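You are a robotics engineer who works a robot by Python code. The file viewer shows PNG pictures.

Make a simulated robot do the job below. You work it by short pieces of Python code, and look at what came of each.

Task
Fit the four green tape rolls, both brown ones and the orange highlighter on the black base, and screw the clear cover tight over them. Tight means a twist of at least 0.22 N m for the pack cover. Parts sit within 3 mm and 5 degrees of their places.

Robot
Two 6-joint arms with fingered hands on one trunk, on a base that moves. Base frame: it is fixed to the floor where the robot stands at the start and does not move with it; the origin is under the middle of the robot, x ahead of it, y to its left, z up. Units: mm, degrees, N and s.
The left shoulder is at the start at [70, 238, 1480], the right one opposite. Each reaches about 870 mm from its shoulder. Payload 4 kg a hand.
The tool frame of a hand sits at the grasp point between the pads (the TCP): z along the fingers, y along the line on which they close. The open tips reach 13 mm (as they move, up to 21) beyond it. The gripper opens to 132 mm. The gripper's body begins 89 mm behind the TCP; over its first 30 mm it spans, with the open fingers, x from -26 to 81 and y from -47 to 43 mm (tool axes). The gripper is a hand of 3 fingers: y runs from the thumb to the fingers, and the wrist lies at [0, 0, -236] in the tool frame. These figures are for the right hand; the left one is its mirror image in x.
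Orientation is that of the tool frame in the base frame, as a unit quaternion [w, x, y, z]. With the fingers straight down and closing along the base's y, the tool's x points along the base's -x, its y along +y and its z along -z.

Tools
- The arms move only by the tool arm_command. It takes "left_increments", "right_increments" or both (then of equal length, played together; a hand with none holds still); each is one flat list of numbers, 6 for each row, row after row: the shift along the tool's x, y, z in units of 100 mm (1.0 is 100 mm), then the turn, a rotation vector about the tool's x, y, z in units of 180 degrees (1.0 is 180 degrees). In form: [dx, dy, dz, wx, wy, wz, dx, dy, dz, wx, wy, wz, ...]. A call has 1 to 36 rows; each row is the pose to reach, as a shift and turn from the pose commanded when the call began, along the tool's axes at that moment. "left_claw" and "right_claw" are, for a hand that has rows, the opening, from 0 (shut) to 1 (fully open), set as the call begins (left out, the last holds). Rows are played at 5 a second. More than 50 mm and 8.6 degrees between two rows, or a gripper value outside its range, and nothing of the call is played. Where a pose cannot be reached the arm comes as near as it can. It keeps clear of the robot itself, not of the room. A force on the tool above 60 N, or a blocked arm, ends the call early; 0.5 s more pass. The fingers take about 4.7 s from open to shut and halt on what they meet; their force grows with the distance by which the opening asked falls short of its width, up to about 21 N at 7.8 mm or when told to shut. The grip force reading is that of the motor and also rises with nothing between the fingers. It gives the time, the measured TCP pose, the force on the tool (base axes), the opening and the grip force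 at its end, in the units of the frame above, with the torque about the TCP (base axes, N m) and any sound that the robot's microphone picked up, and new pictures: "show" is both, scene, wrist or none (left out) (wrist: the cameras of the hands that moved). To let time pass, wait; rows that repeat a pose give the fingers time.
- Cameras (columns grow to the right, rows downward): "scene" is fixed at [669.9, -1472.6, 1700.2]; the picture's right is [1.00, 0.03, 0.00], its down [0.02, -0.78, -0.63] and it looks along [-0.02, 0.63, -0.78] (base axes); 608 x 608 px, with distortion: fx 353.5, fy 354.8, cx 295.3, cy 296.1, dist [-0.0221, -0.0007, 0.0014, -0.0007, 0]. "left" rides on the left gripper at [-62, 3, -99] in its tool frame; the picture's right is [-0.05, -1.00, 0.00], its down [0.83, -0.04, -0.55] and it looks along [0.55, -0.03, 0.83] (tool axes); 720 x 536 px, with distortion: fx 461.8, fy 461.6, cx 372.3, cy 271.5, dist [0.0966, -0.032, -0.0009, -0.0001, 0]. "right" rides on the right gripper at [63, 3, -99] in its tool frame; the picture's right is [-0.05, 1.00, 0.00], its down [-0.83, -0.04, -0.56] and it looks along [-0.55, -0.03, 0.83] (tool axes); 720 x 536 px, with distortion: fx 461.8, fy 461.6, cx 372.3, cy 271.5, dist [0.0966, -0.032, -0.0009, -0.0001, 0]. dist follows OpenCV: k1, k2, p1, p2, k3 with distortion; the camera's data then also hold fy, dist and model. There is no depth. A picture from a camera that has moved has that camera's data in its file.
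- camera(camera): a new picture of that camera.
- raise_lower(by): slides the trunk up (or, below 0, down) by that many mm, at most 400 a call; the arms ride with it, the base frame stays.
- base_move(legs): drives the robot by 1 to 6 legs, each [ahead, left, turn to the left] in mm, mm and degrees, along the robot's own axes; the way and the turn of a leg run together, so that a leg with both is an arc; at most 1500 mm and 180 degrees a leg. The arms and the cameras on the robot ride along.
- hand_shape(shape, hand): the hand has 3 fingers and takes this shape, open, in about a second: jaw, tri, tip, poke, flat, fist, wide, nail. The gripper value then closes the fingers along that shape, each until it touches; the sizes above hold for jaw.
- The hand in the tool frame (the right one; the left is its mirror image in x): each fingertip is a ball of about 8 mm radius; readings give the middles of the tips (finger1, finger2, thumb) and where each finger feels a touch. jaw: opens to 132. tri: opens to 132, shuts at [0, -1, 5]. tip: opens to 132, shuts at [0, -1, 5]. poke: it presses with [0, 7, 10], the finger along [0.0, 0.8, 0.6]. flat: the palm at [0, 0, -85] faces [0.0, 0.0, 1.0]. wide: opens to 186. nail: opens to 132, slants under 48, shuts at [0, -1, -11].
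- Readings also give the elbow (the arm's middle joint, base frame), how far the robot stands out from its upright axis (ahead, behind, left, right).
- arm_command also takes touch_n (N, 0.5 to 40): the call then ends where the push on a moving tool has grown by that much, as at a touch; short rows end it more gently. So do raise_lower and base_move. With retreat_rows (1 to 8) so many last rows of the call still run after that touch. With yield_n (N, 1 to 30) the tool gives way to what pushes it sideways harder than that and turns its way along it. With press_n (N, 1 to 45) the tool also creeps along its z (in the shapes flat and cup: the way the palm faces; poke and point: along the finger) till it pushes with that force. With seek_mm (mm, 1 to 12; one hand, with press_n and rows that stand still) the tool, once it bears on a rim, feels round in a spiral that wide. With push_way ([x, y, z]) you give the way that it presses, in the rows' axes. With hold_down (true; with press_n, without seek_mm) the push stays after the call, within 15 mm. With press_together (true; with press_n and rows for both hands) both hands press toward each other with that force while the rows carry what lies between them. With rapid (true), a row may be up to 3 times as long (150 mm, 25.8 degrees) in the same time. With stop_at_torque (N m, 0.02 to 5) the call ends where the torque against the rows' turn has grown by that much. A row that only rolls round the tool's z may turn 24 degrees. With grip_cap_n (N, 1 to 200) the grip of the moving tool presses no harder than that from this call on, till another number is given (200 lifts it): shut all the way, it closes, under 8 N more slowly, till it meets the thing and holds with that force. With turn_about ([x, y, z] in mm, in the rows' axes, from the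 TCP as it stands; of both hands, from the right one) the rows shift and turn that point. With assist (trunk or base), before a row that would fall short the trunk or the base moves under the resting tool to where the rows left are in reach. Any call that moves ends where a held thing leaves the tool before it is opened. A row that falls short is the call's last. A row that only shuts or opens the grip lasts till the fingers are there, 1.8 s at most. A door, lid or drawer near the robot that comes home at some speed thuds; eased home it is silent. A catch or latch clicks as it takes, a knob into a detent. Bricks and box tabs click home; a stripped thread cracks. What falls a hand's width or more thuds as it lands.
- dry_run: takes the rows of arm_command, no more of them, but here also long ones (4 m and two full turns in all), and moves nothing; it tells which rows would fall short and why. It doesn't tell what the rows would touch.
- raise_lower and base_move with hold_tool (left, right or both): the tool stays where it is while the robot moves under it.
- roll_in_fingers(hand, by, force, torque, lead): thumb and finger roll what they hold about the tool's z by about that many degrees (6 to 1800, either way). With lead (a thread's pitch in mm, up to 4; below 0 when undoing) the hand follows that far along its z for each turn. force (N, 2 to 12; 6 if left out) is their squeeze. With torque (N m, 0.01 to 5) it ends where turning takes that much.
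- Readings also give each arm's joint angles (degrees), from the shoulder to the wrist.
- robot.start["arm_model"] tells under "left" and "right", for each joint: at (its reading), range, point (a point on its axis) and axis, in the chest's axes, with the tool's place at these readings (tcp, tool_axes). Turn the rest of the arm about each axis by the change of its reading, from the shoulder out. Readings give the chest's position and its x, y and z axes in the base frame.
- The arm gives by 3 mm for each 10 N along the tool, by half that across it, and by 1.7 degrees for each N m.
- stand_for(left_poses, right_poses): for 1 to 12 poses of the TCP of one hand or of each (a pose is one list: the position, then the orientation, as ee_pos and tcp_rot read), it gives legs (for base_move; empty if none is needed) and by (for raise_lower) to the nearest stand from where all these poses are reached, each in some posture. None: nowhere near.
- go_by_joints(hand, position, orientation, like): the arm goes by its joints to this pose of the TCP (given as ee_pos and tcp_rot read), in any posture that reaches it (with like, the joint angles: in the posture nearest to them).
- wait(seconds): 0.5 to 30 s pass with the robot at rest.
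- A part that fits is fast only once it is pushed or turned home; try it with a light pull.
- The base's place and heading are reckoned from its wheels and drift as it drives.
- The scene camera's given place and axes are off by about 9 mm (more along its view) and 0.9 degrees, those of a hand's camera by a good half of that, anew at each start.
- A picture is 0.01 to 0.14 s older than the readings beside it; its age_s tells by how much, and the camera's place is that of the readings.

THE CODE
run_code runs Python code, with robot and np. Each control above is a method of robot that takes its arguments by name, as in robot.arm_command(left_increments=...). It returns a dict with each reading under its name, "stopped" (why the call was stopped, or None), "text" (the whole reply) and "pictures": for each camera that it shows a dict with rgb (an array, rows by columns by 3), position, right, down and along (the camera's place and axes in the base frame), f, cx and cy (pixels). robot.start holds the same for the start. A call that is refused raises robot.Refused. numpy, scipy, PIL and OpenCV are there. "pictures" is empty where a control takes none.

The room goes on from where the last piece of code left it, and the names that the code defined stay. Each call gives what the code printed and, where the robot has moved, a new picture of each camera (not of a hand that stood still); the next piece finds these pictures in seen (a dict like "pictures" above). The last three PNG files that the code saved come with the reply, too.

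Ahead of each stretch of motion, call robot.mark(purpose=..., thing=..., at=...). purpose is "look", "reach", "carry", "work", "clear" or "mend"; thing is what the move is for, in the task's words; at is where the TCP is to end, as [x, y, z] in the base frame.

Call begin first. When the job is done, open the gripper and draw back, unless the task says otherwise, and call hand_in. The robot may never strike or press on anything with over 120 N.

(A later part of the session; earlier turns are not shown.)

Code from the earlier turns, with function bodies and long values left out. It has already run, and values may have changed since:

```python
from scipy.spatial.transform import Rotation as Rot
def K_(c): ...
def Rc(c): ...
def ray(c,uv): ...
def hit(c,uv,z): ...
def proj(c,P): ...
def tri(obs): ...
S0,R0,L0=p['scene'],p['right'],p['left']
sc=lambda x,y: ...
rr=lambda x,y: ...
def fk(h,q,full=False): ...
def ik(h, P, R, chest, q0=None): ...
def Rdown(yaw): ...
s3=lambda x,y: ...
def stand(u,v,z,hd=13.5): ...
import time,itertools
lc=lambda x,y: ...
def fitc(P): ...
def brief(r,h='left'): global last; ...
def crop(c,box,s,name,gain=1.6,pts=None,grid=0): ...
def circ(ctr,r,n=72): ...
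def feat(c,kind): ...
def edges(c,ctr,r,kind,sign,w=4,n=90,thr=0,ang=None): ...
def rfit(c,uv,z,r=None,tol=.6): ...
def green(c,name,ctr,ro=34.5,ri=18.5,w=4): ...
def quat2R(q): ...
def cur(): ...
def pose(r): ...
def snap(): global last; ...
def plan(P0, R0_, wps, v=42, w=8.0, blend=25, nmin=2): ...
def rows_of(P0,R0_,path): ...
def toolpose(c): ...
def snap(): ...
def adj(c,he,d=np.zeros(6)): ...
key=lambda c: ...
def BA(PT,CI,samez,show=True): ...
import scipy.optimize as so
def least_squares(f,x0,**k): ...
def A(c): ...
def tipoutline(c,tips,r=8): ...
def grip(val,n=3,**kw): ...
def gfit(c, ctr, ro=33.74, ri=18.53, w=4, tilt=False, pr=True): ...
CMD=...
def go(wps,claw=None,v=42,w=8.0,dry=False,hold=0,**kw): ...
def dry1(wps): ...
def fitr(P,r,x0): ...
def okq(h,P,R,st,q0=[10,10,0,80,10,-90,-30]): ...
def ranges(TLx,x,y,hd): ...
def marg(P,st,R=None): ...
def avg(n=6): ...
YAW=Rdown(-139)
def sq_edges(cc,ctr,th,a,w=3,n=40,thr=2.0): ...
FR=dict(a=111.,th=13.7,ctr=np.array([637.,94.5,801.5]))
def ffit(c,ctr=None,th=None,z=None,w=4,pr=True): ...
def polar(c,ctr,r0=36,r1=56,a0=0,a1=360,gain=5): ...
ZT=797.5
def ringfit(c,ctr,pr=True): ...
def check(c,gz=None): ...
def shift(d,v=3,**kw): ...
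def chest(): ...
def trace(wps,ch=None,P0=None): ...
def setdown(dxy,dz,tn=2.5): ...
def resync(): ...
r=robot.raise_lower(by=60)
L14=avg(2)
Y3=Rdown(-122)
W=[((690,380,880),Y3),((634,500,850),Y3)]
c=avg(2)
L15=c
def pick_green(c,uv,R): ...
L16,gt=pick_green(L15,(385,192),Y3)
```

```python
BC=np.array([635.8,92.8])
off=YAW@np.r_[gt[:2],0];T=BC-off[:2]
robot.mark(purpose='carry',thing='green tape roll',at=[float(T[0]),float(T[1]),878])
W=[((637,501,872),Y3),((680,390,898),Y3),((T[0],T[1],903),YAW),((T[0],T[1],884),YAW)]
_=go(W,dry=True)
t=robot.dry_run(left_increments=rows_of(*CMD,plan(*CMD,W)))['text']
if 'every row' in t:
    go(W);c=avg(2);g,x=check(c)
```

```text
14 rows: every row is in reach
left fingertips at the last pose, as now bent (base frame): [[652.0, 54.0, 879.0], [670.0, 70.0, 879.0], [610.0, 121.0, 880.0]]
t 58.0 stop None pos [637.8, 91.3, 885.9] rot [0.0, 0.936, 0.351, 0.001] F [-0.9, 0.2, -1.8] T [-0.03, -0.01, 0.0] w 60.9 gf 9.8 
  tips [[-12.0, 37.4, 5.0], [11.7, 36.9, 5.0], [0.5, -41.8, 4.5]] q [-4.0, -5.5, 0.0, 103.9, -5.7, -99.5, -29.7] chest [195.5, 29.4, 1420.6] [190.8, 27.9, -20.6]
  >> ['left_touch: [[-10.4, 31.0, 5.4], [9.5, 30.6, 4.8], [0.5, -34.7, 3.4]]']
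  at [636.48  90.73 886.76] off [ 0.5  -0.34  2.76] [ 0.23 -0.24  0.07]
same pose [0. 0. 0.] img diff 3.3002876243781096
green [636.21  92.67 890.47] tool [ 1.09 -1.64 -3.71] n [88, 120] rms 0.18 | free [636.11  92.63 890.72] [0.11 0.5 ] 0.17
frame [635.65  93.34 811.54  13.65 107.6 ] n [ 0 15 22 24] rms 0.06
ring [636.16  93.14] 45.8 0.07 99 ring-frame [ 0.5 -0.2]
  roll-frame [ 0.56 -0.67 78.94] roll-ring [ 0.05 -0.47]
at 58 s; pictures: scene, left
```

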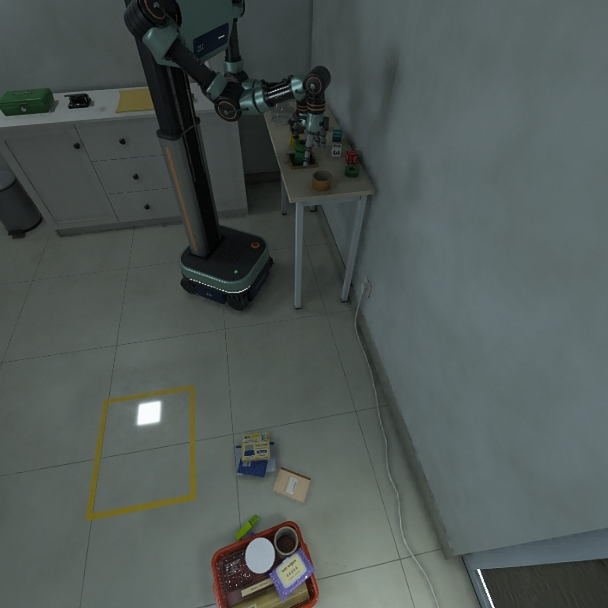

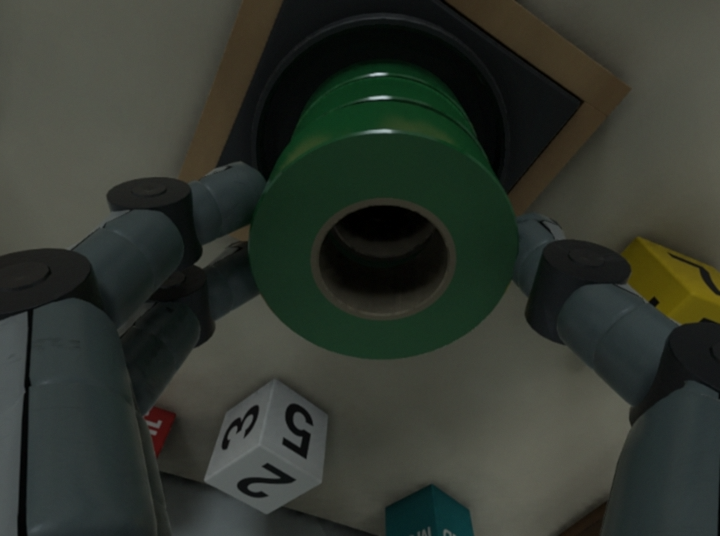

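```python
setdown([-.1,.3],7.5)
c=avg(2);g,x=check(c)
if last['stopped'] and np.linalg.norm((g-x[:3])[:2]-[.4,0])<1.4 and abs(g[2]-x[2]-71.5)<1.5:
    robot.mark(purpose='clear',thing='green tape roll',at=[637,92,920])
    grip(.66,n=1);c=avg(2);g,x=check(c)
# where the right-end things are, in the present frame
def rigid(a,b):
    a=np.array(a)[:,:2];b=np.array(b)[:,:2];am,bm=a.mean(0),b.mean(0);H=(a-am).T@(b-bm);t=np.arctan2(H[0,1]-H[1,0],H[0,0]+H[1,1]);R=np.array([[np.cos(t),-np.sin(t)],[np.sin(t),np.cos(t)]])
    return R,bm-R@am
cR=lambda x,y:(520+(x+.5)/5-.5,(y+.5)/5-.5)
fr=hit(R0,[cR(211,412),cR(243,1029),cR(920,851)],810.5);print(fr,np.linalg.norm(np.diff(fr,axis=0),axis=1),(fr[0]+fr[2])/2,np.degrees(np.arctan2(*(fr[1]-fr[0])[1::-1])))
print(hit(R0,rr(990,703),821),hit(R0,rr(794,517),845),hit(R0,[rr(783,795),rr(1290,700)],797.5),hit(R0,[rr(1161,700),rr(1250,688),rr(1251,751),rr(1165,763)],841))
```

```text
t 59.8 stop stopped in row 6 (left hand): the force on the tool changed by as much as was asked; the commanded pose now lies on the row's line, as far along as the tool got pos [637.9, 90.8, 879.7] rot [0.0, 0.936, 0.351, 0.001] F [0.5, 0.1, 1.3] T [0.0, 0.03, 0.01] w 61.0 gf 10.0 
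  tips [[-12.0, 37.4, 5.0], [11.7, 36.9, 5.0], [0.5, -41.8, 4.5]] q [-4.2, -5.3, 0.0, 102.7, -5.5, -98.2, -29.5] chest [195.5, 29.3, 1420.6] [190.8, 27.9, -20.6]
  >> ["stopped in row 6 (left hand): the force on the tool changed by as much as was asked; the commanded pose now lies on the row's line, as far along as the tool got", 'left_touch: [[-9.9, 30.8, 5.0], [10.7, 30.6, 5.2], [-0.7, -34.6, 4.3]]']
  at [636.95  91.26 878.16] off [0.89 0.   3.7 ] [ 0.14 -0.04  0.09]
same pose [0. 0. 0.] img diff 1.8833022388059701
green [636.72  93.29 881.9 ] tool [ 1.19 -1.69 -3.73] n [81, 120] rms 0.17 | free [636.63  93.21 882.24] [0.35 0.52] 0.15
frame [635.91  92.9  810.45  13.63 107.6 ] n [ 0 15 22 23] rms 0.06
ring [636.46  92.71] 45.8 0.06 97 ring-frame [ 0.56 -0.19]
  roll-frame [ 0.82  0.4  71.45] roll-ring [0.26 0.58]
t 61.1 stop None pos [637.7, 90.8, 879.5] rot [0.0, 0.936, 0.351, 0.001] F [0.3, 0.7, 0.1] T [-0.01, -0.03, -0.01] w 85.1 gf 0.0 
  tips [[-11.8, 50.7, 5.3], [12.3, 50.5, 4.7], [0.2, -53.2, 3.8]] q [-4.3, -5.3, 0.0, 102.7, -5.5, -98.1, -29.5] chest [195.4, 29.3, 1420.6] [190.8, 27.9, -20.6]
[]
same pose [0. 0. 0.] img diff 4.415734694582643
green [636.64  93.17 881.94] tool [ 1.14 -1.51 -4.08] n [89, 120] rms 0.2 | free [636.56  93.09 882.26] [0.41 0.46] 0.18
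frame [636.14  92.91 810.55  13.77 107.6 ] n [ 7 15 22 24] rms 0.08
ring [636.62  92.7 ] 45.8 0.06 106 ring-frame [ 0.48 -0.22]
  roll-frame [ 0.5   0.26 71.39] roll-ring [0.02 0.47]
[[601.12  25.71 810.5 ]
 [708.94  51.19 810.5 ]
 [682.39 158.3  810.5 ]] [110.79 110.35] [641.76  92.01 810.5 ] 13.297526447544072
[879.64  -1.78 821.  ] [ 736.13 -108.69  845.  ] [[ 976.1  -119.57  797.5 ]
 [ 906.38  175.14  797.5 ]] [[861.79  79.62 841.  ]
 [855.04 122.13 841.  ]
 [900.9  133.11 841.  ]
 [908.81  90.16 841.  ]]
at 61 s; pictures: scene, left
```

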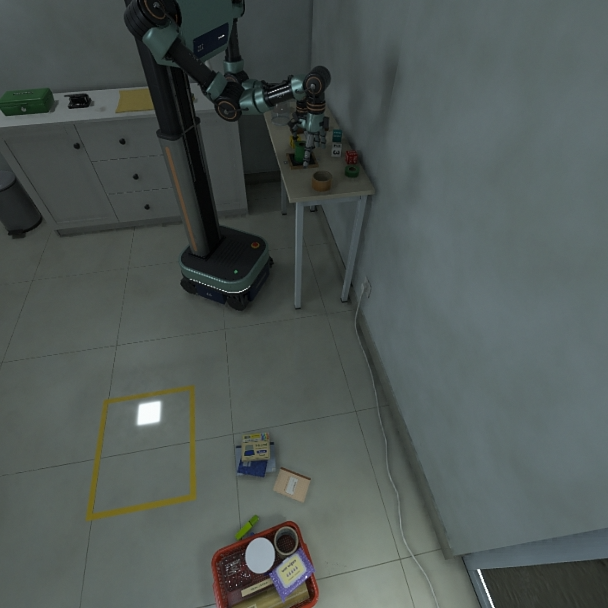

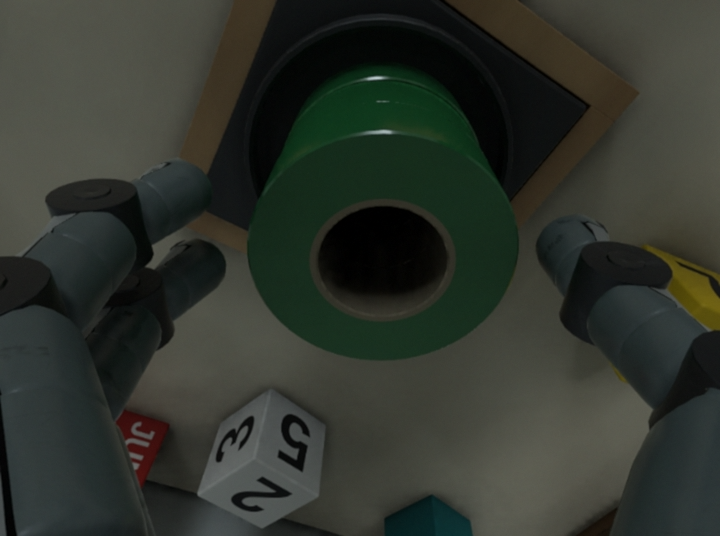

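```python
YG=Rdown(-166)
TG=[(872,-2,817),(872,-2,880),(730,-105,838),(730,-105,880),(636,93,850),(636,93,962)]
res=[];t0=time.time()
for x_,y_,hd,z in itertools.product([230,260,290],[-160,-120,-80,-40,0],[-20.6,-26,-32,-38],[1420]):
    st=(x_,y_,z,hd);o=[marg(P,st,YG) for P in TG];res.append((min(o),st,np.array(o)))
res.sort(key=lambda r:-r[0])
for r in res[:15]: print(round(r[0],1),r[1],r[2])
```

```text
12.6 (230, -80, 1420, -32) [12.67 17.86 20.23 17.29 31.5  12.63]
11.2 (260, -120, 1420, -26) [14.53 19.37 12.48 11.73 30.26 11.21]
11.2 (230, 0, 1420, -38) [12.76 17.93 14.76 14.38 30.25 11.19]
10.9 (260, -160, 1420, -20.6) [12.7  17.88 11.71 10.86 31.94 14.51]
10.6 (230, -120, 1420, -26) [10.62 16.29 16.87 16.74 31.61 15.64]
10.3 (230, -40, 1420, -38) [14.12 19.03 23.68 17.3  29.5  10.33]
9.5 (230, -40, 1420, -32) [11.43 16.89 10.42  9.51 30.38 12.95]
8.4 (260, -80, 1420, -32) [16.08 20.69 15.16 14.78 27.87  8.43]
8.0 (230, -160, 1420, -20.6) [ 8.01 14.48 15.34 15.02 30.55 19.15]
7.3 (260, 0, 1420, -38) [16.04 20.66  8.86  7.68 26.88  7.26]
6.4 (260, -40, 1420, -38) [17.21 21.69 18.56 16.65 26.12  6.35]
5.9 (290, -160, 1420, -20.6) [16.15 20.76  7.44  5.88 29.45 10.27]
5.8 (290, -120, 1420, -26) [17.61 22.04  7.35  5.75 26.81  7.18]
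5.4 (230, -80, 1420, -26) [ 9.49 15.47  6.77  5.44 29.63 15.4 ]
4.6 (290, -80, 1420, -32) [18.88 22.27  9.25  7.94 24.7   4.64]
at 61 s; pictures: none, as the robot has not moved
```

```python
shift([0,0,42],v=25)
def drive(x,y,hd):
    x0,y0,h0=last['robot x, y, heading'];dh=hd-h0;a=np.radians(h0+dh/2)
    d=np.array([[np.cos(a),np.sin(a)],[-np.sin(a),np.cos(a)]])@[x-x0,y-y0]
    r=robot.base_move(legs=[[float(d[0]),float(d[1]),float(dh)]]);brief(r);return r
robot.mark(purpose='reach',thing='green tape roll',at=[872,-2,817])
drive(232,-100,-29)
```

```text
t 62.4 stop None pos [637.1, 91.8, 921.0] rot [0.001, 0.936, 0.351, 0.001] F [-0.1, -0.4, 0.0] T [0.02, -0.01, 0.0] w 85.2 gf 0.0 
  tips [[-11.8, 50.7, 5.3], [12.3, 50.5, 4.7], [0.2, -53.2, 3.8]] q [-3.6, -5.9, 0.0, 109.6, -6.3, -105.6, -30.4] chest [195.4, 29.2, 1420.6] [190.8, 27.9, -20.6]
  at [636.69  92.81 919.66] off [-0.26  1.56 -0.51] [-0.07 -0.19 -0.02]
t 64.3 stop None pos [683.0, -99.3, 920.6] rot [-0.001, 0.959, 0.284, -0.001] F [0.0, -0.2, 0.2] T [0.04, -0.02, -0.02] w 85.2 gf 0.0 
  tips [[-11.3, 52.1, 4.3], [12.3, 50.5, 4.7], [0.2, -53.2, 3.8]] q [-3.3, -5.7, 0.0, 109.3, -6.0, -106.0, -30.3] chest [236.7, -98.2, 1420.2] [233.7, -98.5, -28.6]
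at 64 s; pictures: scene, right, left
```

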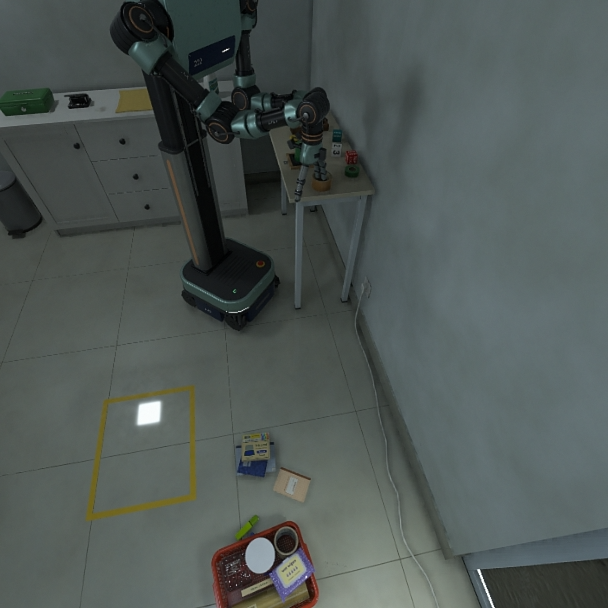

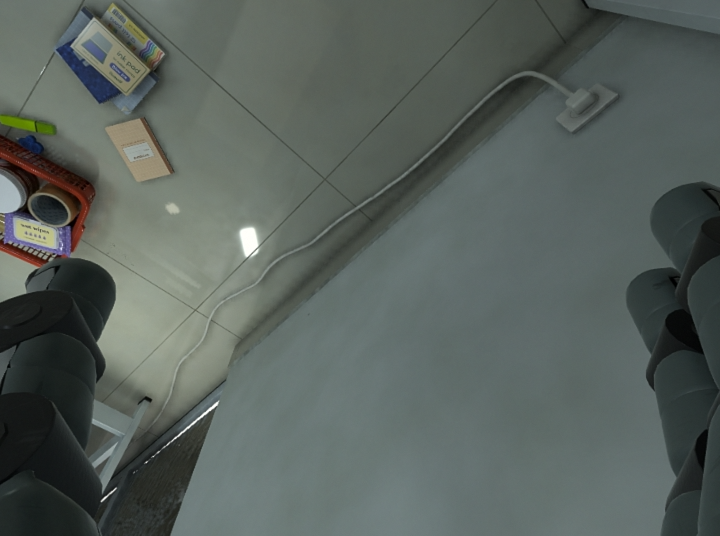

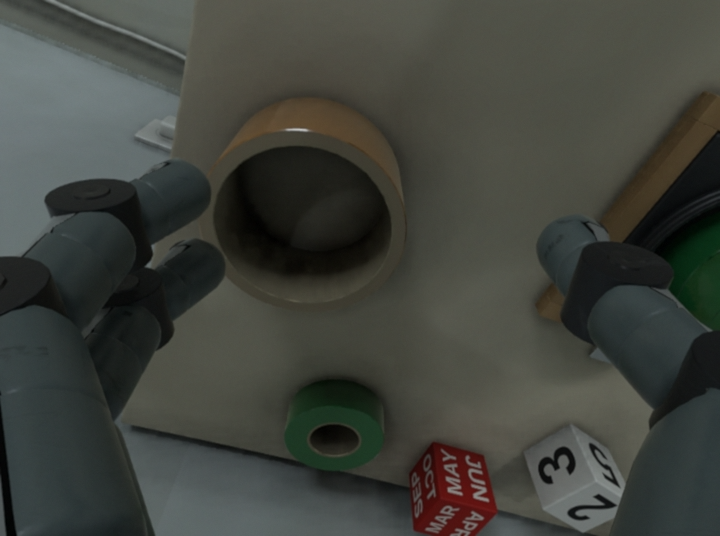

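```python
c=resync();L17=avg(3);c=L17;cc=A(c)
g1=hit(cc,(334.5,439.5),821);print(g1);gfit(c,g1)
f=crop(c,(100,60,640,536),2.4,'a.png',gain=2.2)
u=np.array([np.cos(np.radians(13.7)),np.sin(np.radians(13.7)),0])
E=hit(cc,[(130,424),(280,457)],ZT);print(E,E@u,g1@u)
print('frame corner',hit(cc,(540,316),810.5), 'expected',np.array([636,92.9])+66*u[:2]-66*np.array([-u[1],u[0]]))
R2=seen['right'];Wl=hit(R2,[(236,345),(500,115),(590,35)],0);print(Wl,Wl@u)
Wl=hit(R2,[(229,375),(440,190),(620,22)],80);print(Wl,Wl@u)
print('b1',hit(cc,(302,222),845))
```

```text
same pose [0. 0. 0.] img diff 0.8759077874516308
[865.94   2.07 821.  ]
green [867.31   2.31 820.44] tool [211.58  15.55  98.26] n [73, 120] rms 0.18 | free [867.48   2.45 820.28] [-0.2   0.19] 0.17
[[ 960.73 -112.42  797.5 ]
 [ 935.08   -4.76  797.5 ]] [906.77 907.35] 841.7924910103876
frame corner [713.49  44.1  810.5 ] expected [715.75  44.41]
[[ 1280.83 -1384.29     0.  ]
 [ 1049.05  -350.75     0.  ]
 [  997.16  -124.79     0.  ]] [916.53 936.13 939.24]
[[ 1321.84 -1422.39    80.  ]
 [ 1108.02  -551.19    80.  ]
 [  980.51   -92.18    80.  ]] [947.36 945.95 930.78]
b1 [ 723.64 -106.65  845.  ]
at 64 s; pictures: a.png
```

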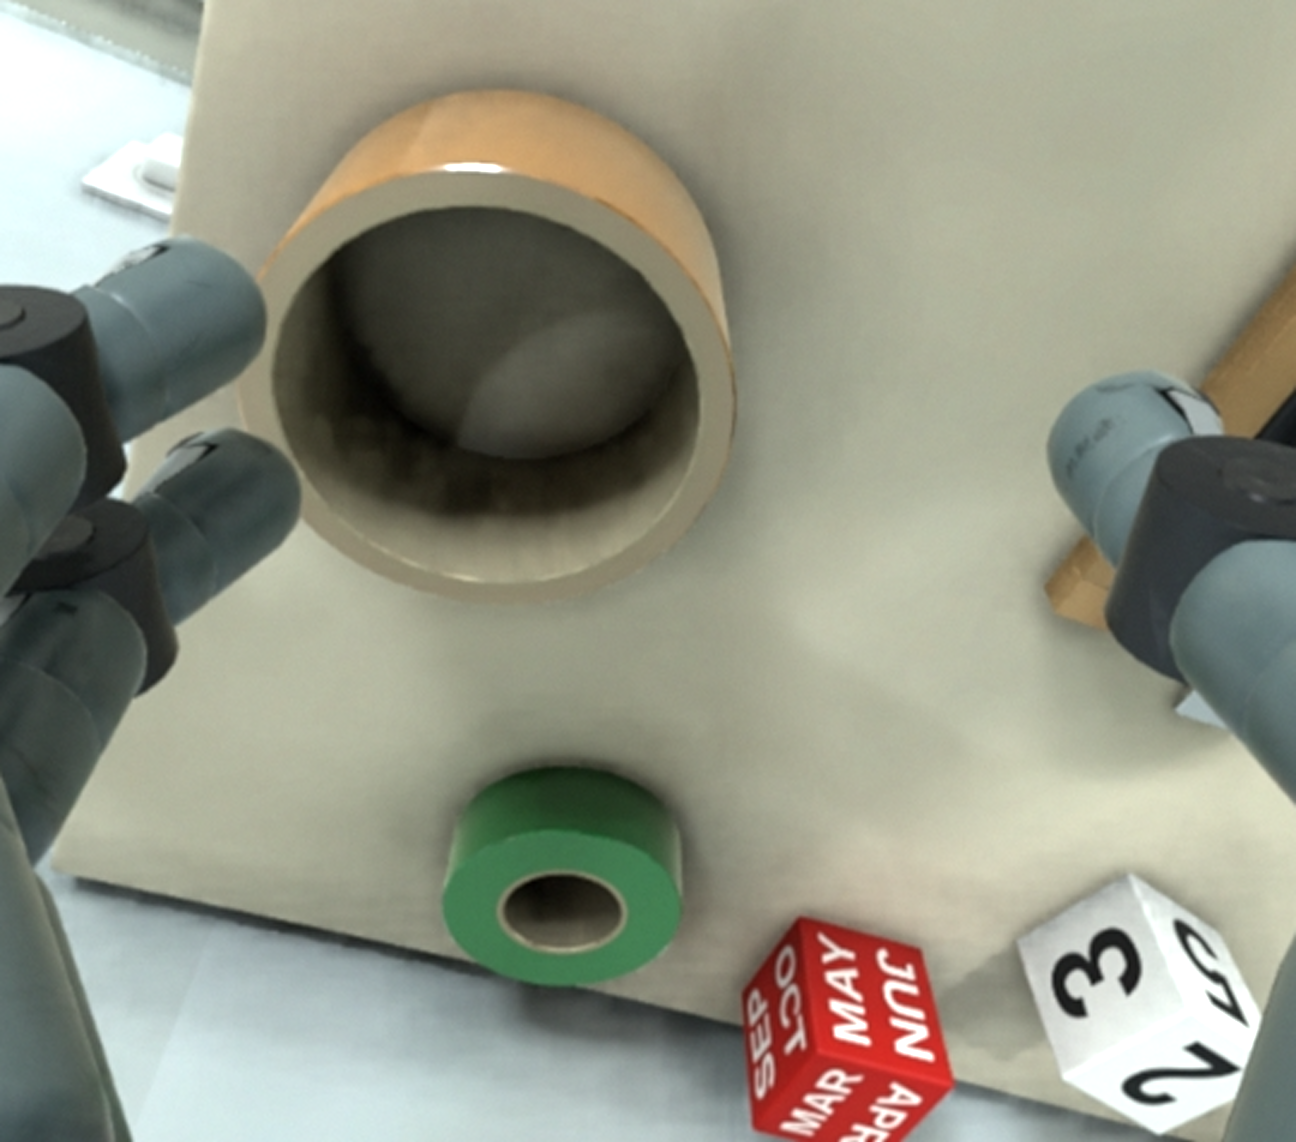

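```python
W=[((830,-10,890),YG),((865,1,862),YG)]
_=go(W+[((867,2,817),YG)],dry=True)
go(W,v=36)
L18=avg(2);g=gfit(L18,[867.3,2.3,821])
```

```text
9 rows: every row is in reach
left fingertips at the last pose, as now bent (base frame): [[869.0, -52.0, 812.0], [892.0, -45.0, 812.0], [855.0, 53.0, 813.0]]
t 67.2 stop None pos [867.3, -1.3, 862.4] rot [0.0, 0.992, 0.123, 0.0] F [1.0, 0.0, 0.3] T [0.0, -0.01, 0.0] w 85.2 gf 0.1 
  tips [[-11.3, 52.1, 4.3], [12.3, 50.5, 4.7], [0.2, -53.2, 3.8]] q [18.3, 18.9, 0.0, 68.4, 17.9, -87.7, -53.9] chest [238.6, -97.8, 1420.9] [233.6, -98.3, -28.6]
  at [866.57   0.42 862.  ] off [ 1.57 -0.58 -0.  ] [ 0.19 -0.13  0.12]
same pose [0. 0. 0.] img diff 1.0415777017689332
green [869.86  -0.75 821.26] tool [ 2.79  2.04 40.74] n [120, 120] rms 0.12 | free [869.82  -0.75 821.4 ] [0.21 0.17] 0.12
at 67 s; pictures: scene, left
```

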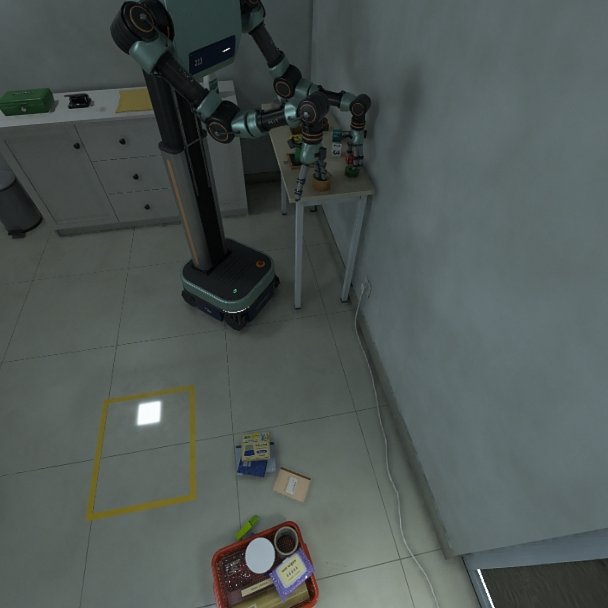

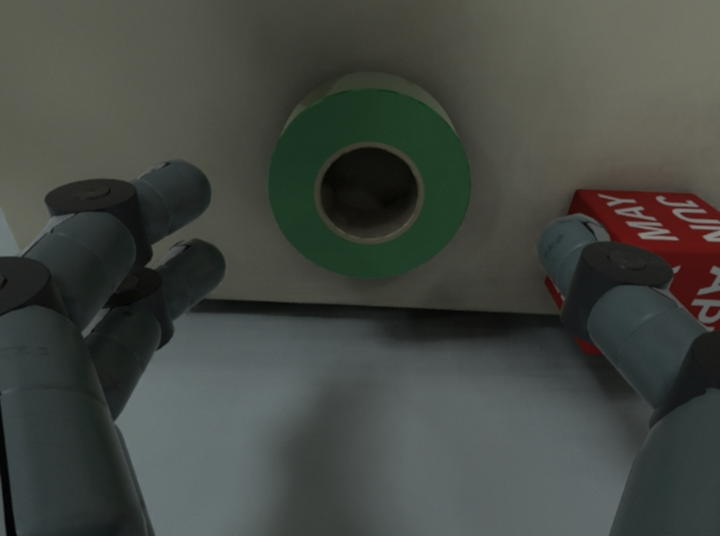

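```python
print('cube corner in tool',L18['R'].T@(hit(A(L18),(577,189),ZT)-g))
L19,gt=pick_green(L18,(369,193),YG)
```

```text
cube corner in tool [  4.37 -80.12  23.98]
green [869.87  -0.74 821.25] tool [ 2.8   2.04 40.75] n [120, 120] rms 0.13 | free [869.82  -0.75 821.4 ] [0.22 0.19] 0.12
move [  3.93  -2.04 -44.75]
t 68.5 stop None pos [869.9, -2.3, 816.8] rot [0.0, 0.992, 0.123, 0.0] F [0.0, 0.3, 0.4] T [-0.02, 0.0, -0.02] w 85.2 gf 0.0 
  tips [[-11.3, 52.1, 4.3], [12.3, 50.5, 4.7], [0.2, -53.2, 3.8]] q [21.4, 16.7, 0.0, 56.1, 15.8, -78.6, -56.5] chest [238.8, -97.9, 1420.9] [233.6, -98.3, -28.6]
  at [868.75  -0.76 816.77] off [-0.74  0.48 -0.48] [ 0.08 -0.05  0.03]
t 70.4 stop None pos [869.7, -2.2, 816.9] rot [0.0, 0.992, 0.123, 0.0] F [0.1, 0.9, -0.5] T [-0.03, -0.02, -0.04] w 61.2 gf 9.9 
  tips [[-12.0, 36.6, 4.8], [12.4, 36.7, 4.8], [0.9, -41.3, 4.1]] q [21.3, 16.7, 0.0, 56.2, 15.8, -78.6, -56.5] chest [238.8, -97.8, 1420.9] [233.6, -98.3, -28.6]
['left_touch: [[-9.6, 30.7, 4.4], [9.5, 30.9, 5.1], [-0.8, -34.8, 4.2]]']
green [868.98   1.36 822.14] tool [ 0.89 -1.95 -5.33] n [112, 120] rms 0.16 | free [868.98   1.34 822.16] [ 0.1  -0.13] 0.16
at 70 s; pictures: scene, left
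```

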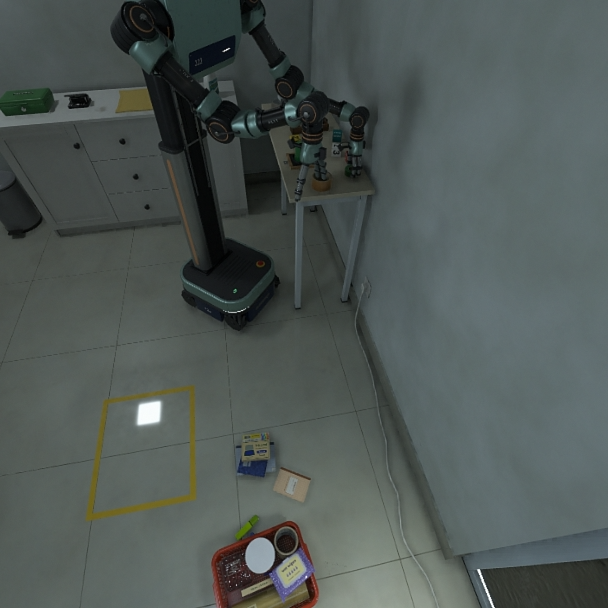

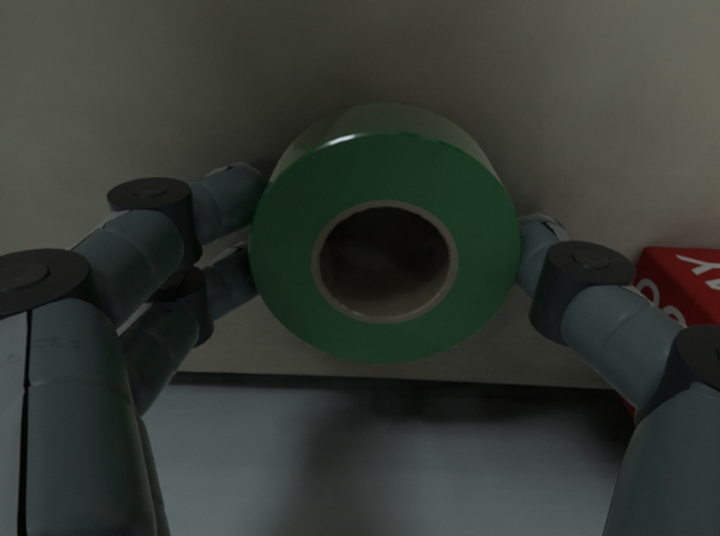

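```python
BC=np.array([635.0,91.0]);FR['ctr'][:2]=BC
off=YAW@np.r_[gt[:2],0];T=BC-off[:2]
robot.mark(purpose='carry',thing='green tape roll',at=[float(T[0]),float(T[1]),900.5])
W=[((864,-3,870),YG),((760,40,922),Rdown(-156)),((T[0],T[1],924),YAW),((T[0],T[1],907),YAW)]
def safe(W):
    t=robot.dry_run(left_increments=rows_of(*CMD,plan(*CMD,W)))['text']
    if 'every row' not in t: print(t)
    return 'every row' in t
if safe(W):
    go(W);c=avg(2);g,x=check(c)
```

```text
t 72.8 stop None pos [635.9, 90.2, 906.5] rot [0.002, 0.937, 0.349, -0.002] F [0.1, -0.4, -0.2] T [-0.02, 0.0, -0.01] w 61.2 gf 10.3 
  tips [[-12.0, 36.6, 4.8], [12.1, 35.5, 5.0], [0.9, -41.3, 4.1]] q [-33.4, 43.5, 0.0, 123.1, 35.6, -82.4, 2.0] chest [237.1, -96.2, 1419.6] [233.6, -98.4, -28.6]
  >> ['left_touch: [[-9.2, 29.5, 4.9], [9.7, 31.0, 5.0], [-0.3, -36.4, 4.6]]']
  at [635.19  90.65 906.8 ] off [-0.41  1.71 -0.2 ] [-0.06  0.2  -0.17]
same pose [0. 0. 0.] img diff 7.310245646766169
green [634.28  93.26 911.71] tool [ 0.99 -2.57 -4.91] n [109, 120] rms 0.18 | free [634.21  93.17 912.  ] [0.42 0.35] 0.17
frame [636.97  93.21 811.01  13.6  107.6 ] n [ 0 13 21 27] rms 0.03
ring [637.56  93.02] 45.8 0.06 103 ring-frame [ 0.59 -0.19]
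  roll-frame [ -2.69   0.05 100.7 ] roll-ring [-3.28  0.24]
at 73 s; pictures: scene, left
```

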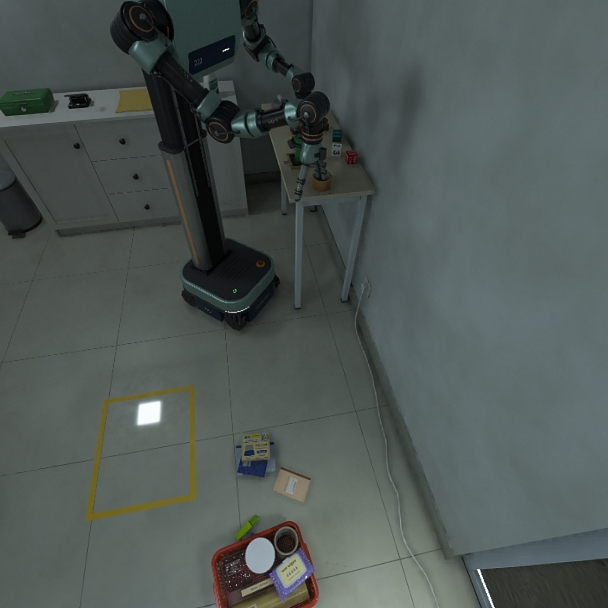

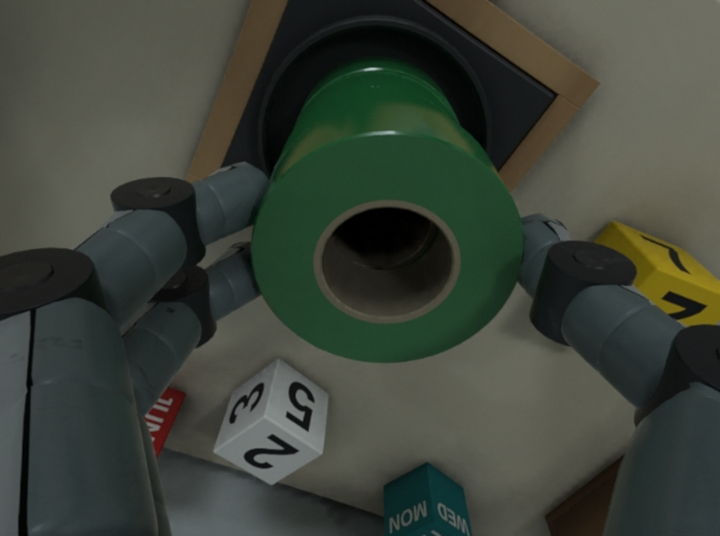

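```python
FR['ctr'][:2]=x[:2]
P0=CMD[0].copy();R=CMD[1].copy()
go([(P0+[3.1,-.3,-1],R),(P0+[3.1,-.3,-9],R)],v=2.2,touch_n=2.5)
c=avg(2);g,x=check(c)
if last['stopped'] and np.linalg.norm((g-x[:3])[:2]-[.5,-.2])<1.2 and abs(g[2]-x[2]-95.2)<1.5:
    robot.mark(purpose='clear',thing='green tape roll',at=[639,90,940])
    grip(.66,n=1);c=avg(2);g,x=check(c)
```

```text
t 74.8 stop stopped in row 7 (left hand): the force on the tool changed by as much as was asked; the commanded pose now lies on the row's line, as far along as the tool got pos [640.3, 88.6, 902.5] rot [0.002, 0.937, 0.349, -0.002] F [0.2, -0.3, -0.2] T [-0.02, -0.06, 0.02] w 61.2 gf 9.5 
  tips [[-12.0, 36.6, 4.8], [12.1, 35.5, 5.0], [0.9, -41.3, 4.1]] q [-31.9, 41.6, 0.0, 121.5, 34.7, -83.1, 0.1] chest [236.7, -96.0, 1419.6] [233.6, -98.3, -28.6]
  >> ["stopped in row 7 (left hand): the force on the tool changed by as much as was asked; the commanded pose now lies on the row's line, as far along as the tool got", 'left_touch: [[-9.3, 29.4, 5.3], [10.2, 31.0, 4.6], [0.8, -35.8, 3.7]]']
  at [640.83  87.85 901.61] off [ 2.27 -1.39  3.68] [-0.03  0.12 -0.12]
same pose [0. 0. 0.] img diff 2.23795346185738
green [639.85  90.4  906.74] tool [ 0.91 -2.58 -5.13] n [107, 120] rms 0.18 | free [639.8   90.35 906.93] [0.21 0.27] 0.17
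frame [637.99  91.86 811.16  13.68 107.6 ] n [ 0 15 21 25] rms 0.04
ring [638.59  91.72] 45.9 0.05 99 ring-frame [ 0.6  -0.14]
  roll-frame [ 1.86 -1.46 95.58] roll-ring [ 1.26 -1.32]
at 75 s; pictures: scene, left
```

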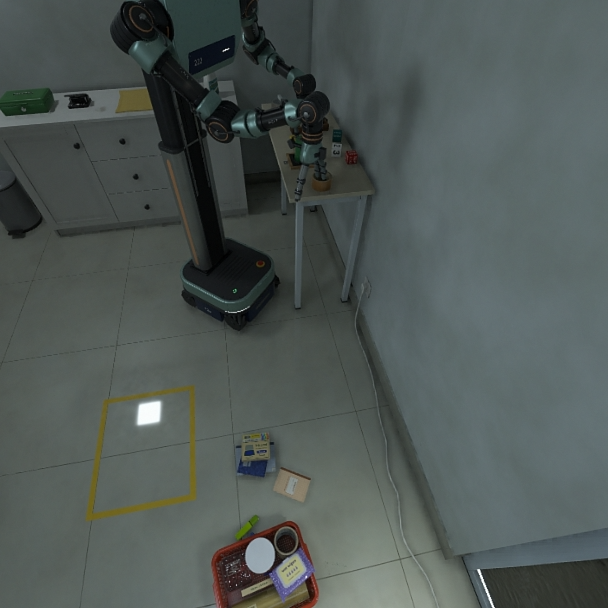

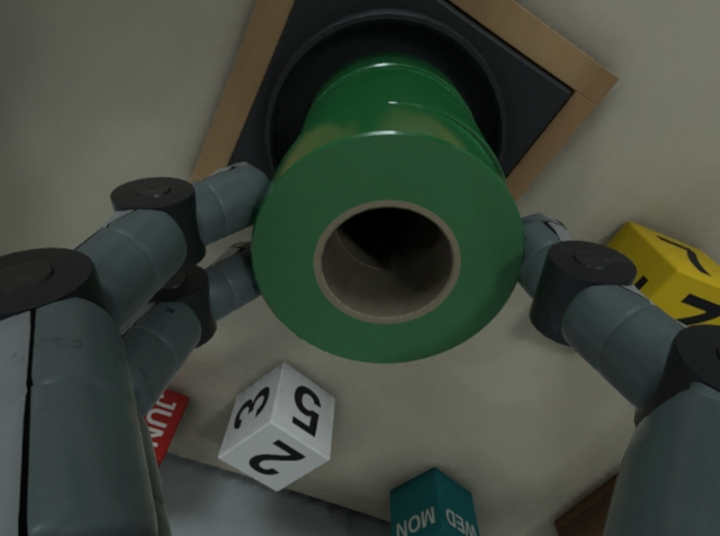

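```python
P0=CMD[0].copy();R=CMD[1].copy()
go([(P0+[-.2,.2,1.8],R),(P0+[-1.1,1.3,1.6],R),(P0+[-1.1,1.3,-3],R)],v=1.6,touch_n=2.5)
c=avg(2);g,x=check(c)
if last['stopped'] and np.linalg.norm((g-x[:3])[:2]-[.5,-.1])<1.2 and abs(g[2]-x[2]-95.2)<1.5:
    robot.mark(purpose='clear',thing='green tape roll',at=[639,90,940])
    grip(.7,n=1);c=avg(2);g,x=check(c)
```

```text
t 76.5 stop stopped in row 6 (left hand): the force on the tool changed by as much as was asked; the commanded pose now lies on the row's line, as far along as the tool got pos [637.9, 89.5, 900.9] rot [0.002, 0.937, 0.349, -0.002] F [-0.9, 0.1, 0.4] T [-0.02, -0.01, -0.01] w 61.2 gf 9.8 
  tips [[-12.0, 36.6, 4.8], [12.1, 35.5, 5.0], [0.9, -41.3, 4.1]] q [-32.2, 41.7, 0.0, 121.7, 34.8, -82.9, 0.3] chest [236.7, -96.0, 1419.6] [233.6, -98.4, -28.6]
  >> ["stopped in row 6 (left hand): the force on the tool changed by as much as was asked; the commanded pose now lies on the row's line, as far along as the tool got", 'left_touch: [[-10.1, 30.1, 4.8], [9.8, 31.0, 4.7], [0.2, -35.6, 3.8]]']
  at [638.95  88.5  900.56] off [-0.78 -0.64  1.94] [-0.06  0.02 -0.06]
same pose [0. 0. 0.] img diff 0.9590675096738529
green [637.96  91.09 905.65] tool [ 0.92 -2.61 -5.09] n [106, 120] rms 0.18 | free [637.9   91.03 905.87] [0.22 0.35] 0.17
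frame [637.6   92.08 810.06  13.61 107.6 ] n [ 0 15 21 26] rms 0.04
ring [638.17  91.95] 45.8 0.05 102 ring-frame [ 0.57 -0.13]
  roll-frame [ 0.37 -0.99 95.59] roll-ring [-0.21 -0.86]
t 78.0 stop None pos [638.0, 89.6, 900.6] rot [0.002, 0.937, 0.349, -0.002] F [1.1, -0.1, -0.2] T [-0.01, -0.01, 0.0] w 90.5 gf 0.1 
  tips [[-12.5, 54.2, 4.8], [11.4, 54.4, 4.1], [0.3, -56.2, 4.0]] q [-32.2, 41.6, 0.0, 121.7, 34.7, -83.0, 0.2] chest [236.9, -96.0, 1419.6] [233.6, -98.3, -28.6]
[]
same pose [0. 0. 0.] img diff 6.873350262576009
green [637.92  91.11 905.68] tool [ 0.68 -2.64 -5.41] n [108, 120] rms 0.17 | free [637.86  91.05 905.89] [0.19 0.34] 0.17
frame [637.7   92.1  810.32  13.74 107.6 ] n [ 7 15 21 30] rms 0.07
ring [638.25  91.96] 45.9 0.06 105 ring-frame [ 0.55 -0.14]
  roll-frame [ 0.22 -0.99 95.36] roll-ring [-0.33 -0.85]
at 78 s; pictures: scene, left
```

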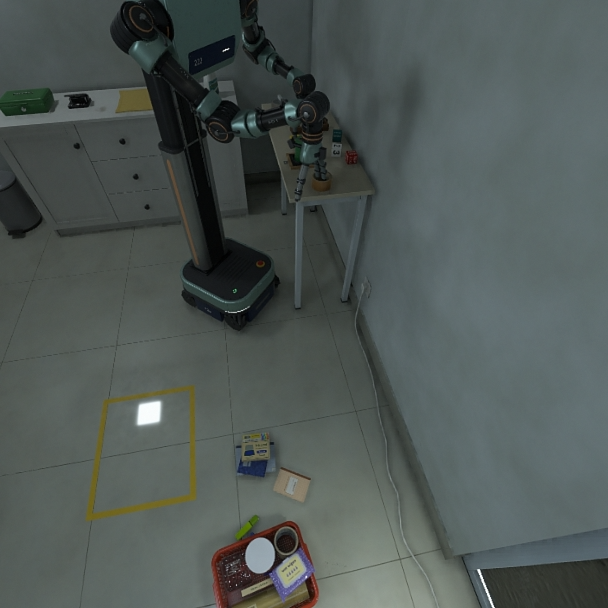

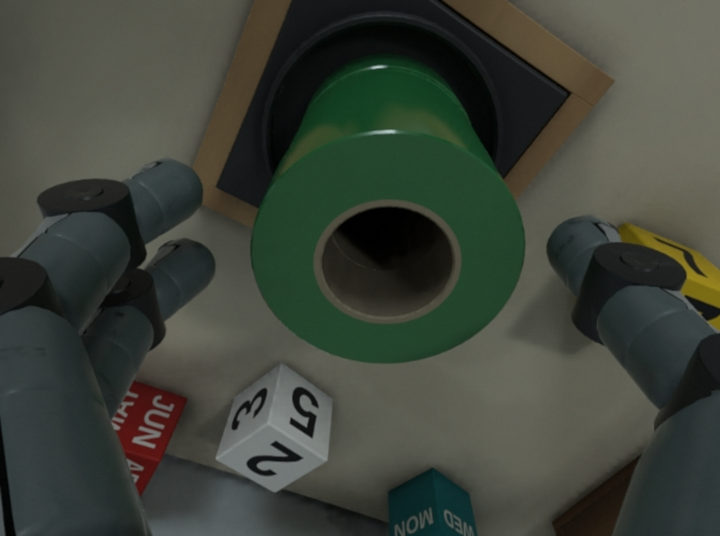

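```python
L20=c
robot.mark(purpose='reach',thing='brown tape roll',at=[725,-108,842])
W=[(CMD[0]+[0,0,45],YAW),((700,-50,935),YAW),((725,-108,885),YAW)]
if safe(W): go(W,claw=.85,v=38)
L21=avg(3)
```

```text
t 81.0 stop None pos [725.5, -106.1, 887.3] rot [0.0, 0.936, 0.352, 0.001] F [-0.4, -0.4, 0.9] T [0.0, -0.01, 0.0] w 112.4 gf 0.0 
  tips [[-11.9, 64.4, 4.6], [11.7, 64.1, 4.6], [-0.4, -66.3, 3.7]] q [3.1, -1.8, 0.0, 96.4, -1.9, -99.3, -20.1] chest [236.0, -97.4, 1419.8] [233.6, -98.4, -28.6]
  at [ 725.17 -107.31  885.96] off [0.17 0.69 0.96] [ 0.09 -0.11  0.18]
same pose [0. 0. 0.] img diff 4.17880216970702
at 81 s; pictures: scene, left
```

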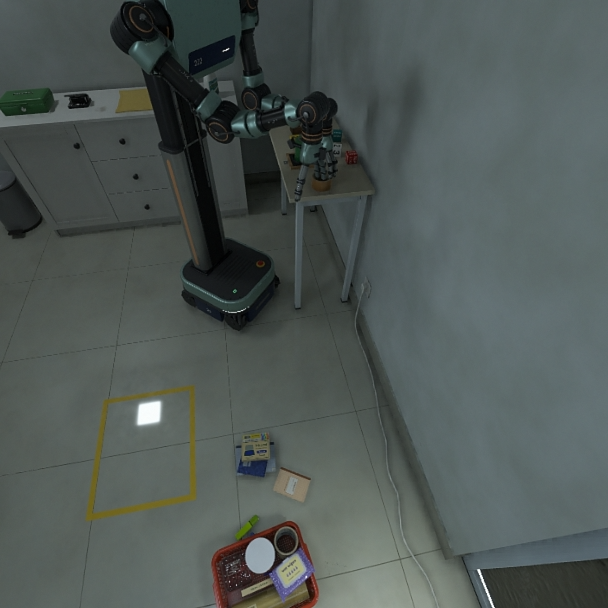

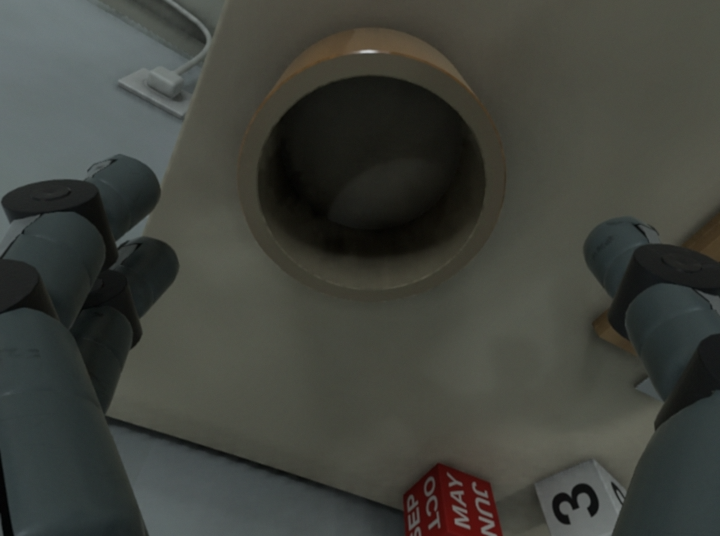

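```python
def bedge(c,ctr,r,w=2.5,span=115,kind='l',sign=1,thr=1.):
    cc=A(c);ctr=np.array(ctr,float);yaw=np.degrees(np.arctan2(*(cc['position']-ctr)[1::-1]))
    e=edges(cc,ctr,r,kind,sign,w=w,thr=thr,ang=yaw+np.arange(-span,span+1,2.))
    return rfit(cc,e,ctr[2],None,.2)
for z in (843,845,847):
    for c,uv in ((L17,(302,226)),(L21,(372,197))):
        k=hit(A(c),uv,z);(xy,r_,sd),e=bedge(c,k,38,w=4);(xy,r_,sd),e=bedge(c,np.r_[xy,z],r_,w=1.5);print(z,xy,r_,sd,len(e))
k=hit(A(L21),(372,197),845);(xy,r_,sd),e=bedge(L21,k,38,w=4);(xy,r_,sd),e=bedge(L21,np.r_[xy,845],r_,w=1.5);B1=np.r_[xy,845]
crop(L21,(220,10,530,320),4,'a.png',gain=2.4,pts=np.vstack([e,proj(A(L21),circ(B1,44.5,120)),proj(A(L21),circ(B1-[0,0,47.6],44.5,120)),proj(A(L21),circ(B1-[0,0,47.6],r_,120))]))
```

```text
843 [ 728.24 -103.25] 38.2 0.1 104
843 [ 729.21 -105.27] 38.4 0.07 108
845 [ 727.14 -103.64] 37.8 0.09 104
845 [ 728.54 -105.91] 37.8 0.07 108
847 [ 726.07 -104.02] 37.4 0.09 105
847 [ 727.88 -106.56] 37.3 0.07 108
at 81 s; pictures: a.png
```

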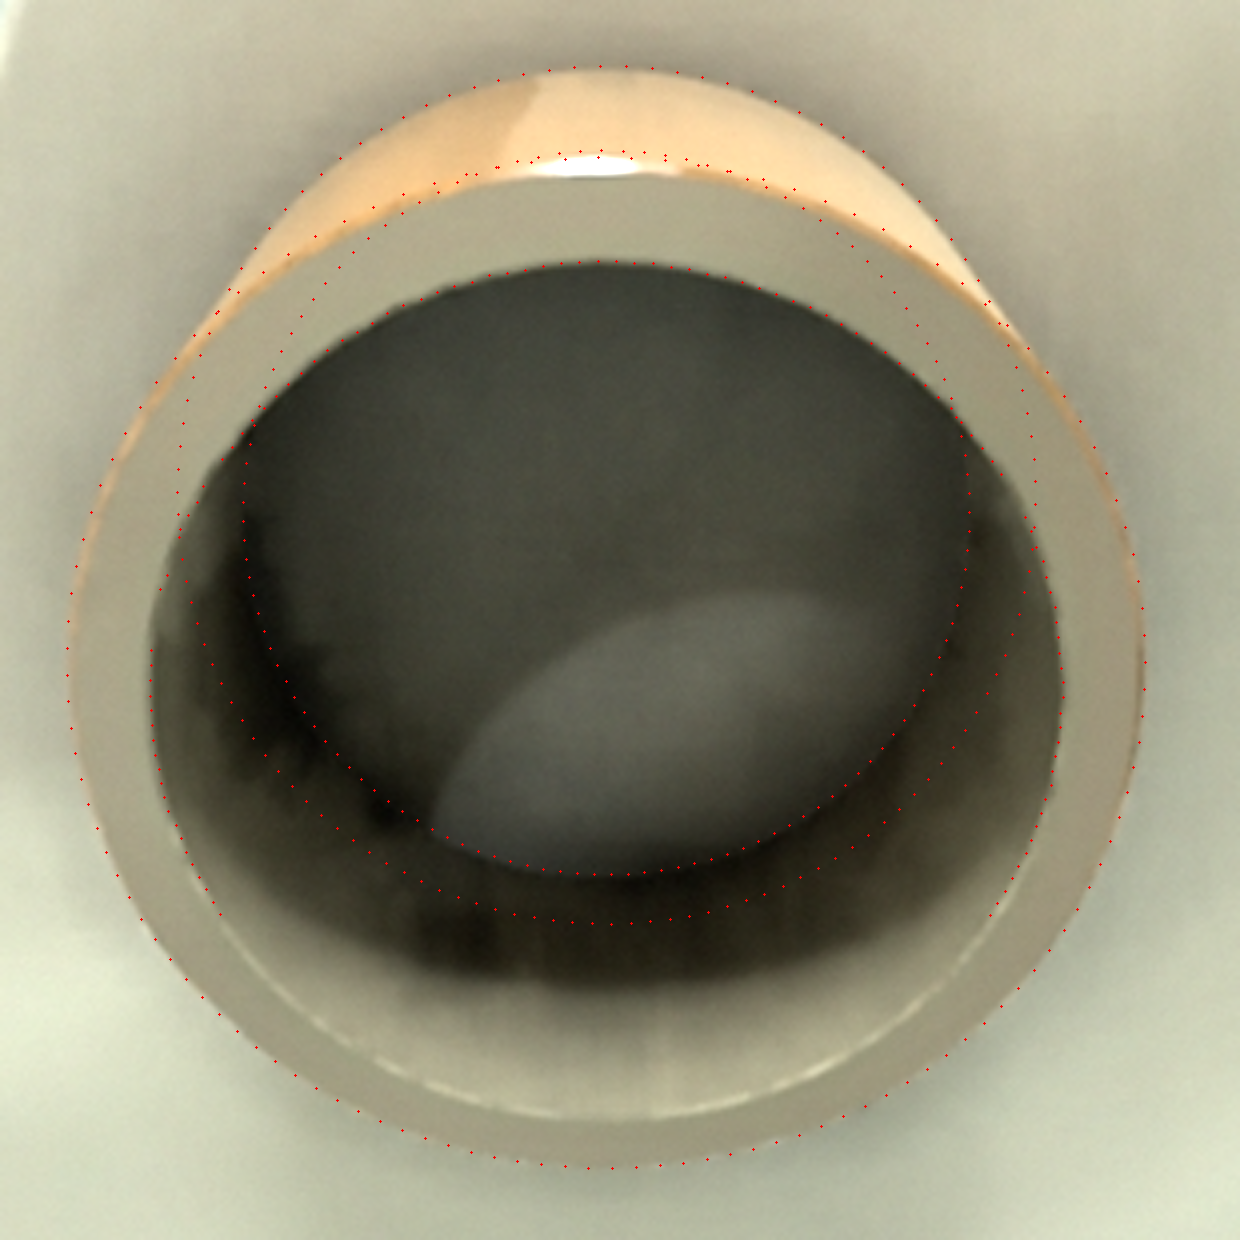

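```python
def bfit(c,ctr,pr=True,w=3):
    cc=A(c);ctr=np.array(ctr,float)
    for it in range(2):
        _,e=bedge(c,ctr,37.8,w=w if it==0 else 1.2,span=125)
        def f(x):
            n=np.array([x[3],x[4],1.]) if len(x)>3 else np.array([0,0,1.])
            d=ray(cc,e);P=cc['position']+d*(((x[:3]-cc['position'])@n)/(d@n))[:,None];return np.linalg.norm(P-x[:3],axis=1)-37.8
        s=so.least_squares(f,ctr);ctr=s.x
    s2=so.least_squares(f,np.r_[ctr,0,0],x_scale='jac')
    if pr: print('brown',ctr,'tool',c['R'].T@(ctr-c['P']),len(e),round(s.fun.std(),2),'| free',s2.x[:3],np.degrees(s2.x[3:]),round(s2.fun.std(),2))
    return ctr
def pick_brown(c,b,R):
    d=b-(c['P']+R@[-.2,-1.,-7]);print('move',d)
    dxy=np.r_[d[:2],d[2]*.3];P0=CMD[0].copy()
    go([(P0+dxy,R),(P0+d,R)],v=20)
    grip(0,n=1,grip_cap_n=12)
    c=avg(2);g=bfit(c,c['P']+c['R']@[-.2,-1.5,-7]);return c,c['R'].T@(g-c['P'])
b=bfit(L21,B1)
L22,bt=pick_brown(L21,b,YAW)
```

```text
brown [ 728.51 -105.94  845.03] tool [ 3.31  1.16 40.94] 117 0.07 | free [ 728.46 -105.97  845.14] [0.3  0.38] 0.07
move [  4.14   0.75 -47.93]
t 82.3 stop None pos [729.6, -106.3, 837.5] rot [0.0, 0.936, 0.352, 0.0] F [0.2, -0.8, 0.2] T [0.02, 0.02, 0.02] w 112.4 gf 0.0 
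  tips [[-11.9, 64.4, 4.6], [11.7, 64.1, 4.6], [-0.4, -66.3, 3.7]] q [3.8, -1.2, 0.0, 86.8, -1.3, -90.5, -19.8] chest [236.0, -97.3, 1419.8] [233.6, -98.3, -28.6]
  at [ 730.92 -106.16  838.06] off [1.72 0.85 0.65] [ 0.15 -0.05  0.25]
t 84.6 stop None pos [729.5, -106.3, 837.7] rot [0.0, 0.936, 0.352, 0.001] F [-0.4, -0.2, -1.1] T [-0.01, 0.01, 0.0] w 79.5 gf 12.1 
  tips [[-11.7, 47.2, 4.9], [12.7, 45.2, 5.2], [0.4, -52.5, 4.1]] q [3.7, -1.2, 0.0, 87.0, -1.2, -90.5, -19.8] chest [236.1, -97.5, 1419.8] [233.6, -98.3, -28.6]
['left_touch: [[-9.3, 41.4, 4.9], [11.3, 41.3, 4.8], [0.0, -46.9, 2.5]]']
same pose [0. 0. 0.] img diff 3.4370655403537866
brown [ 728.65 -104.66  845.33] tool [-0.58 -2.62 -7.16] 117 0.05 | free [ 728.64 -104.63  845.3 ] [-0.19 -0.04] 0.05
at 85 s; pictures: scene, left
```

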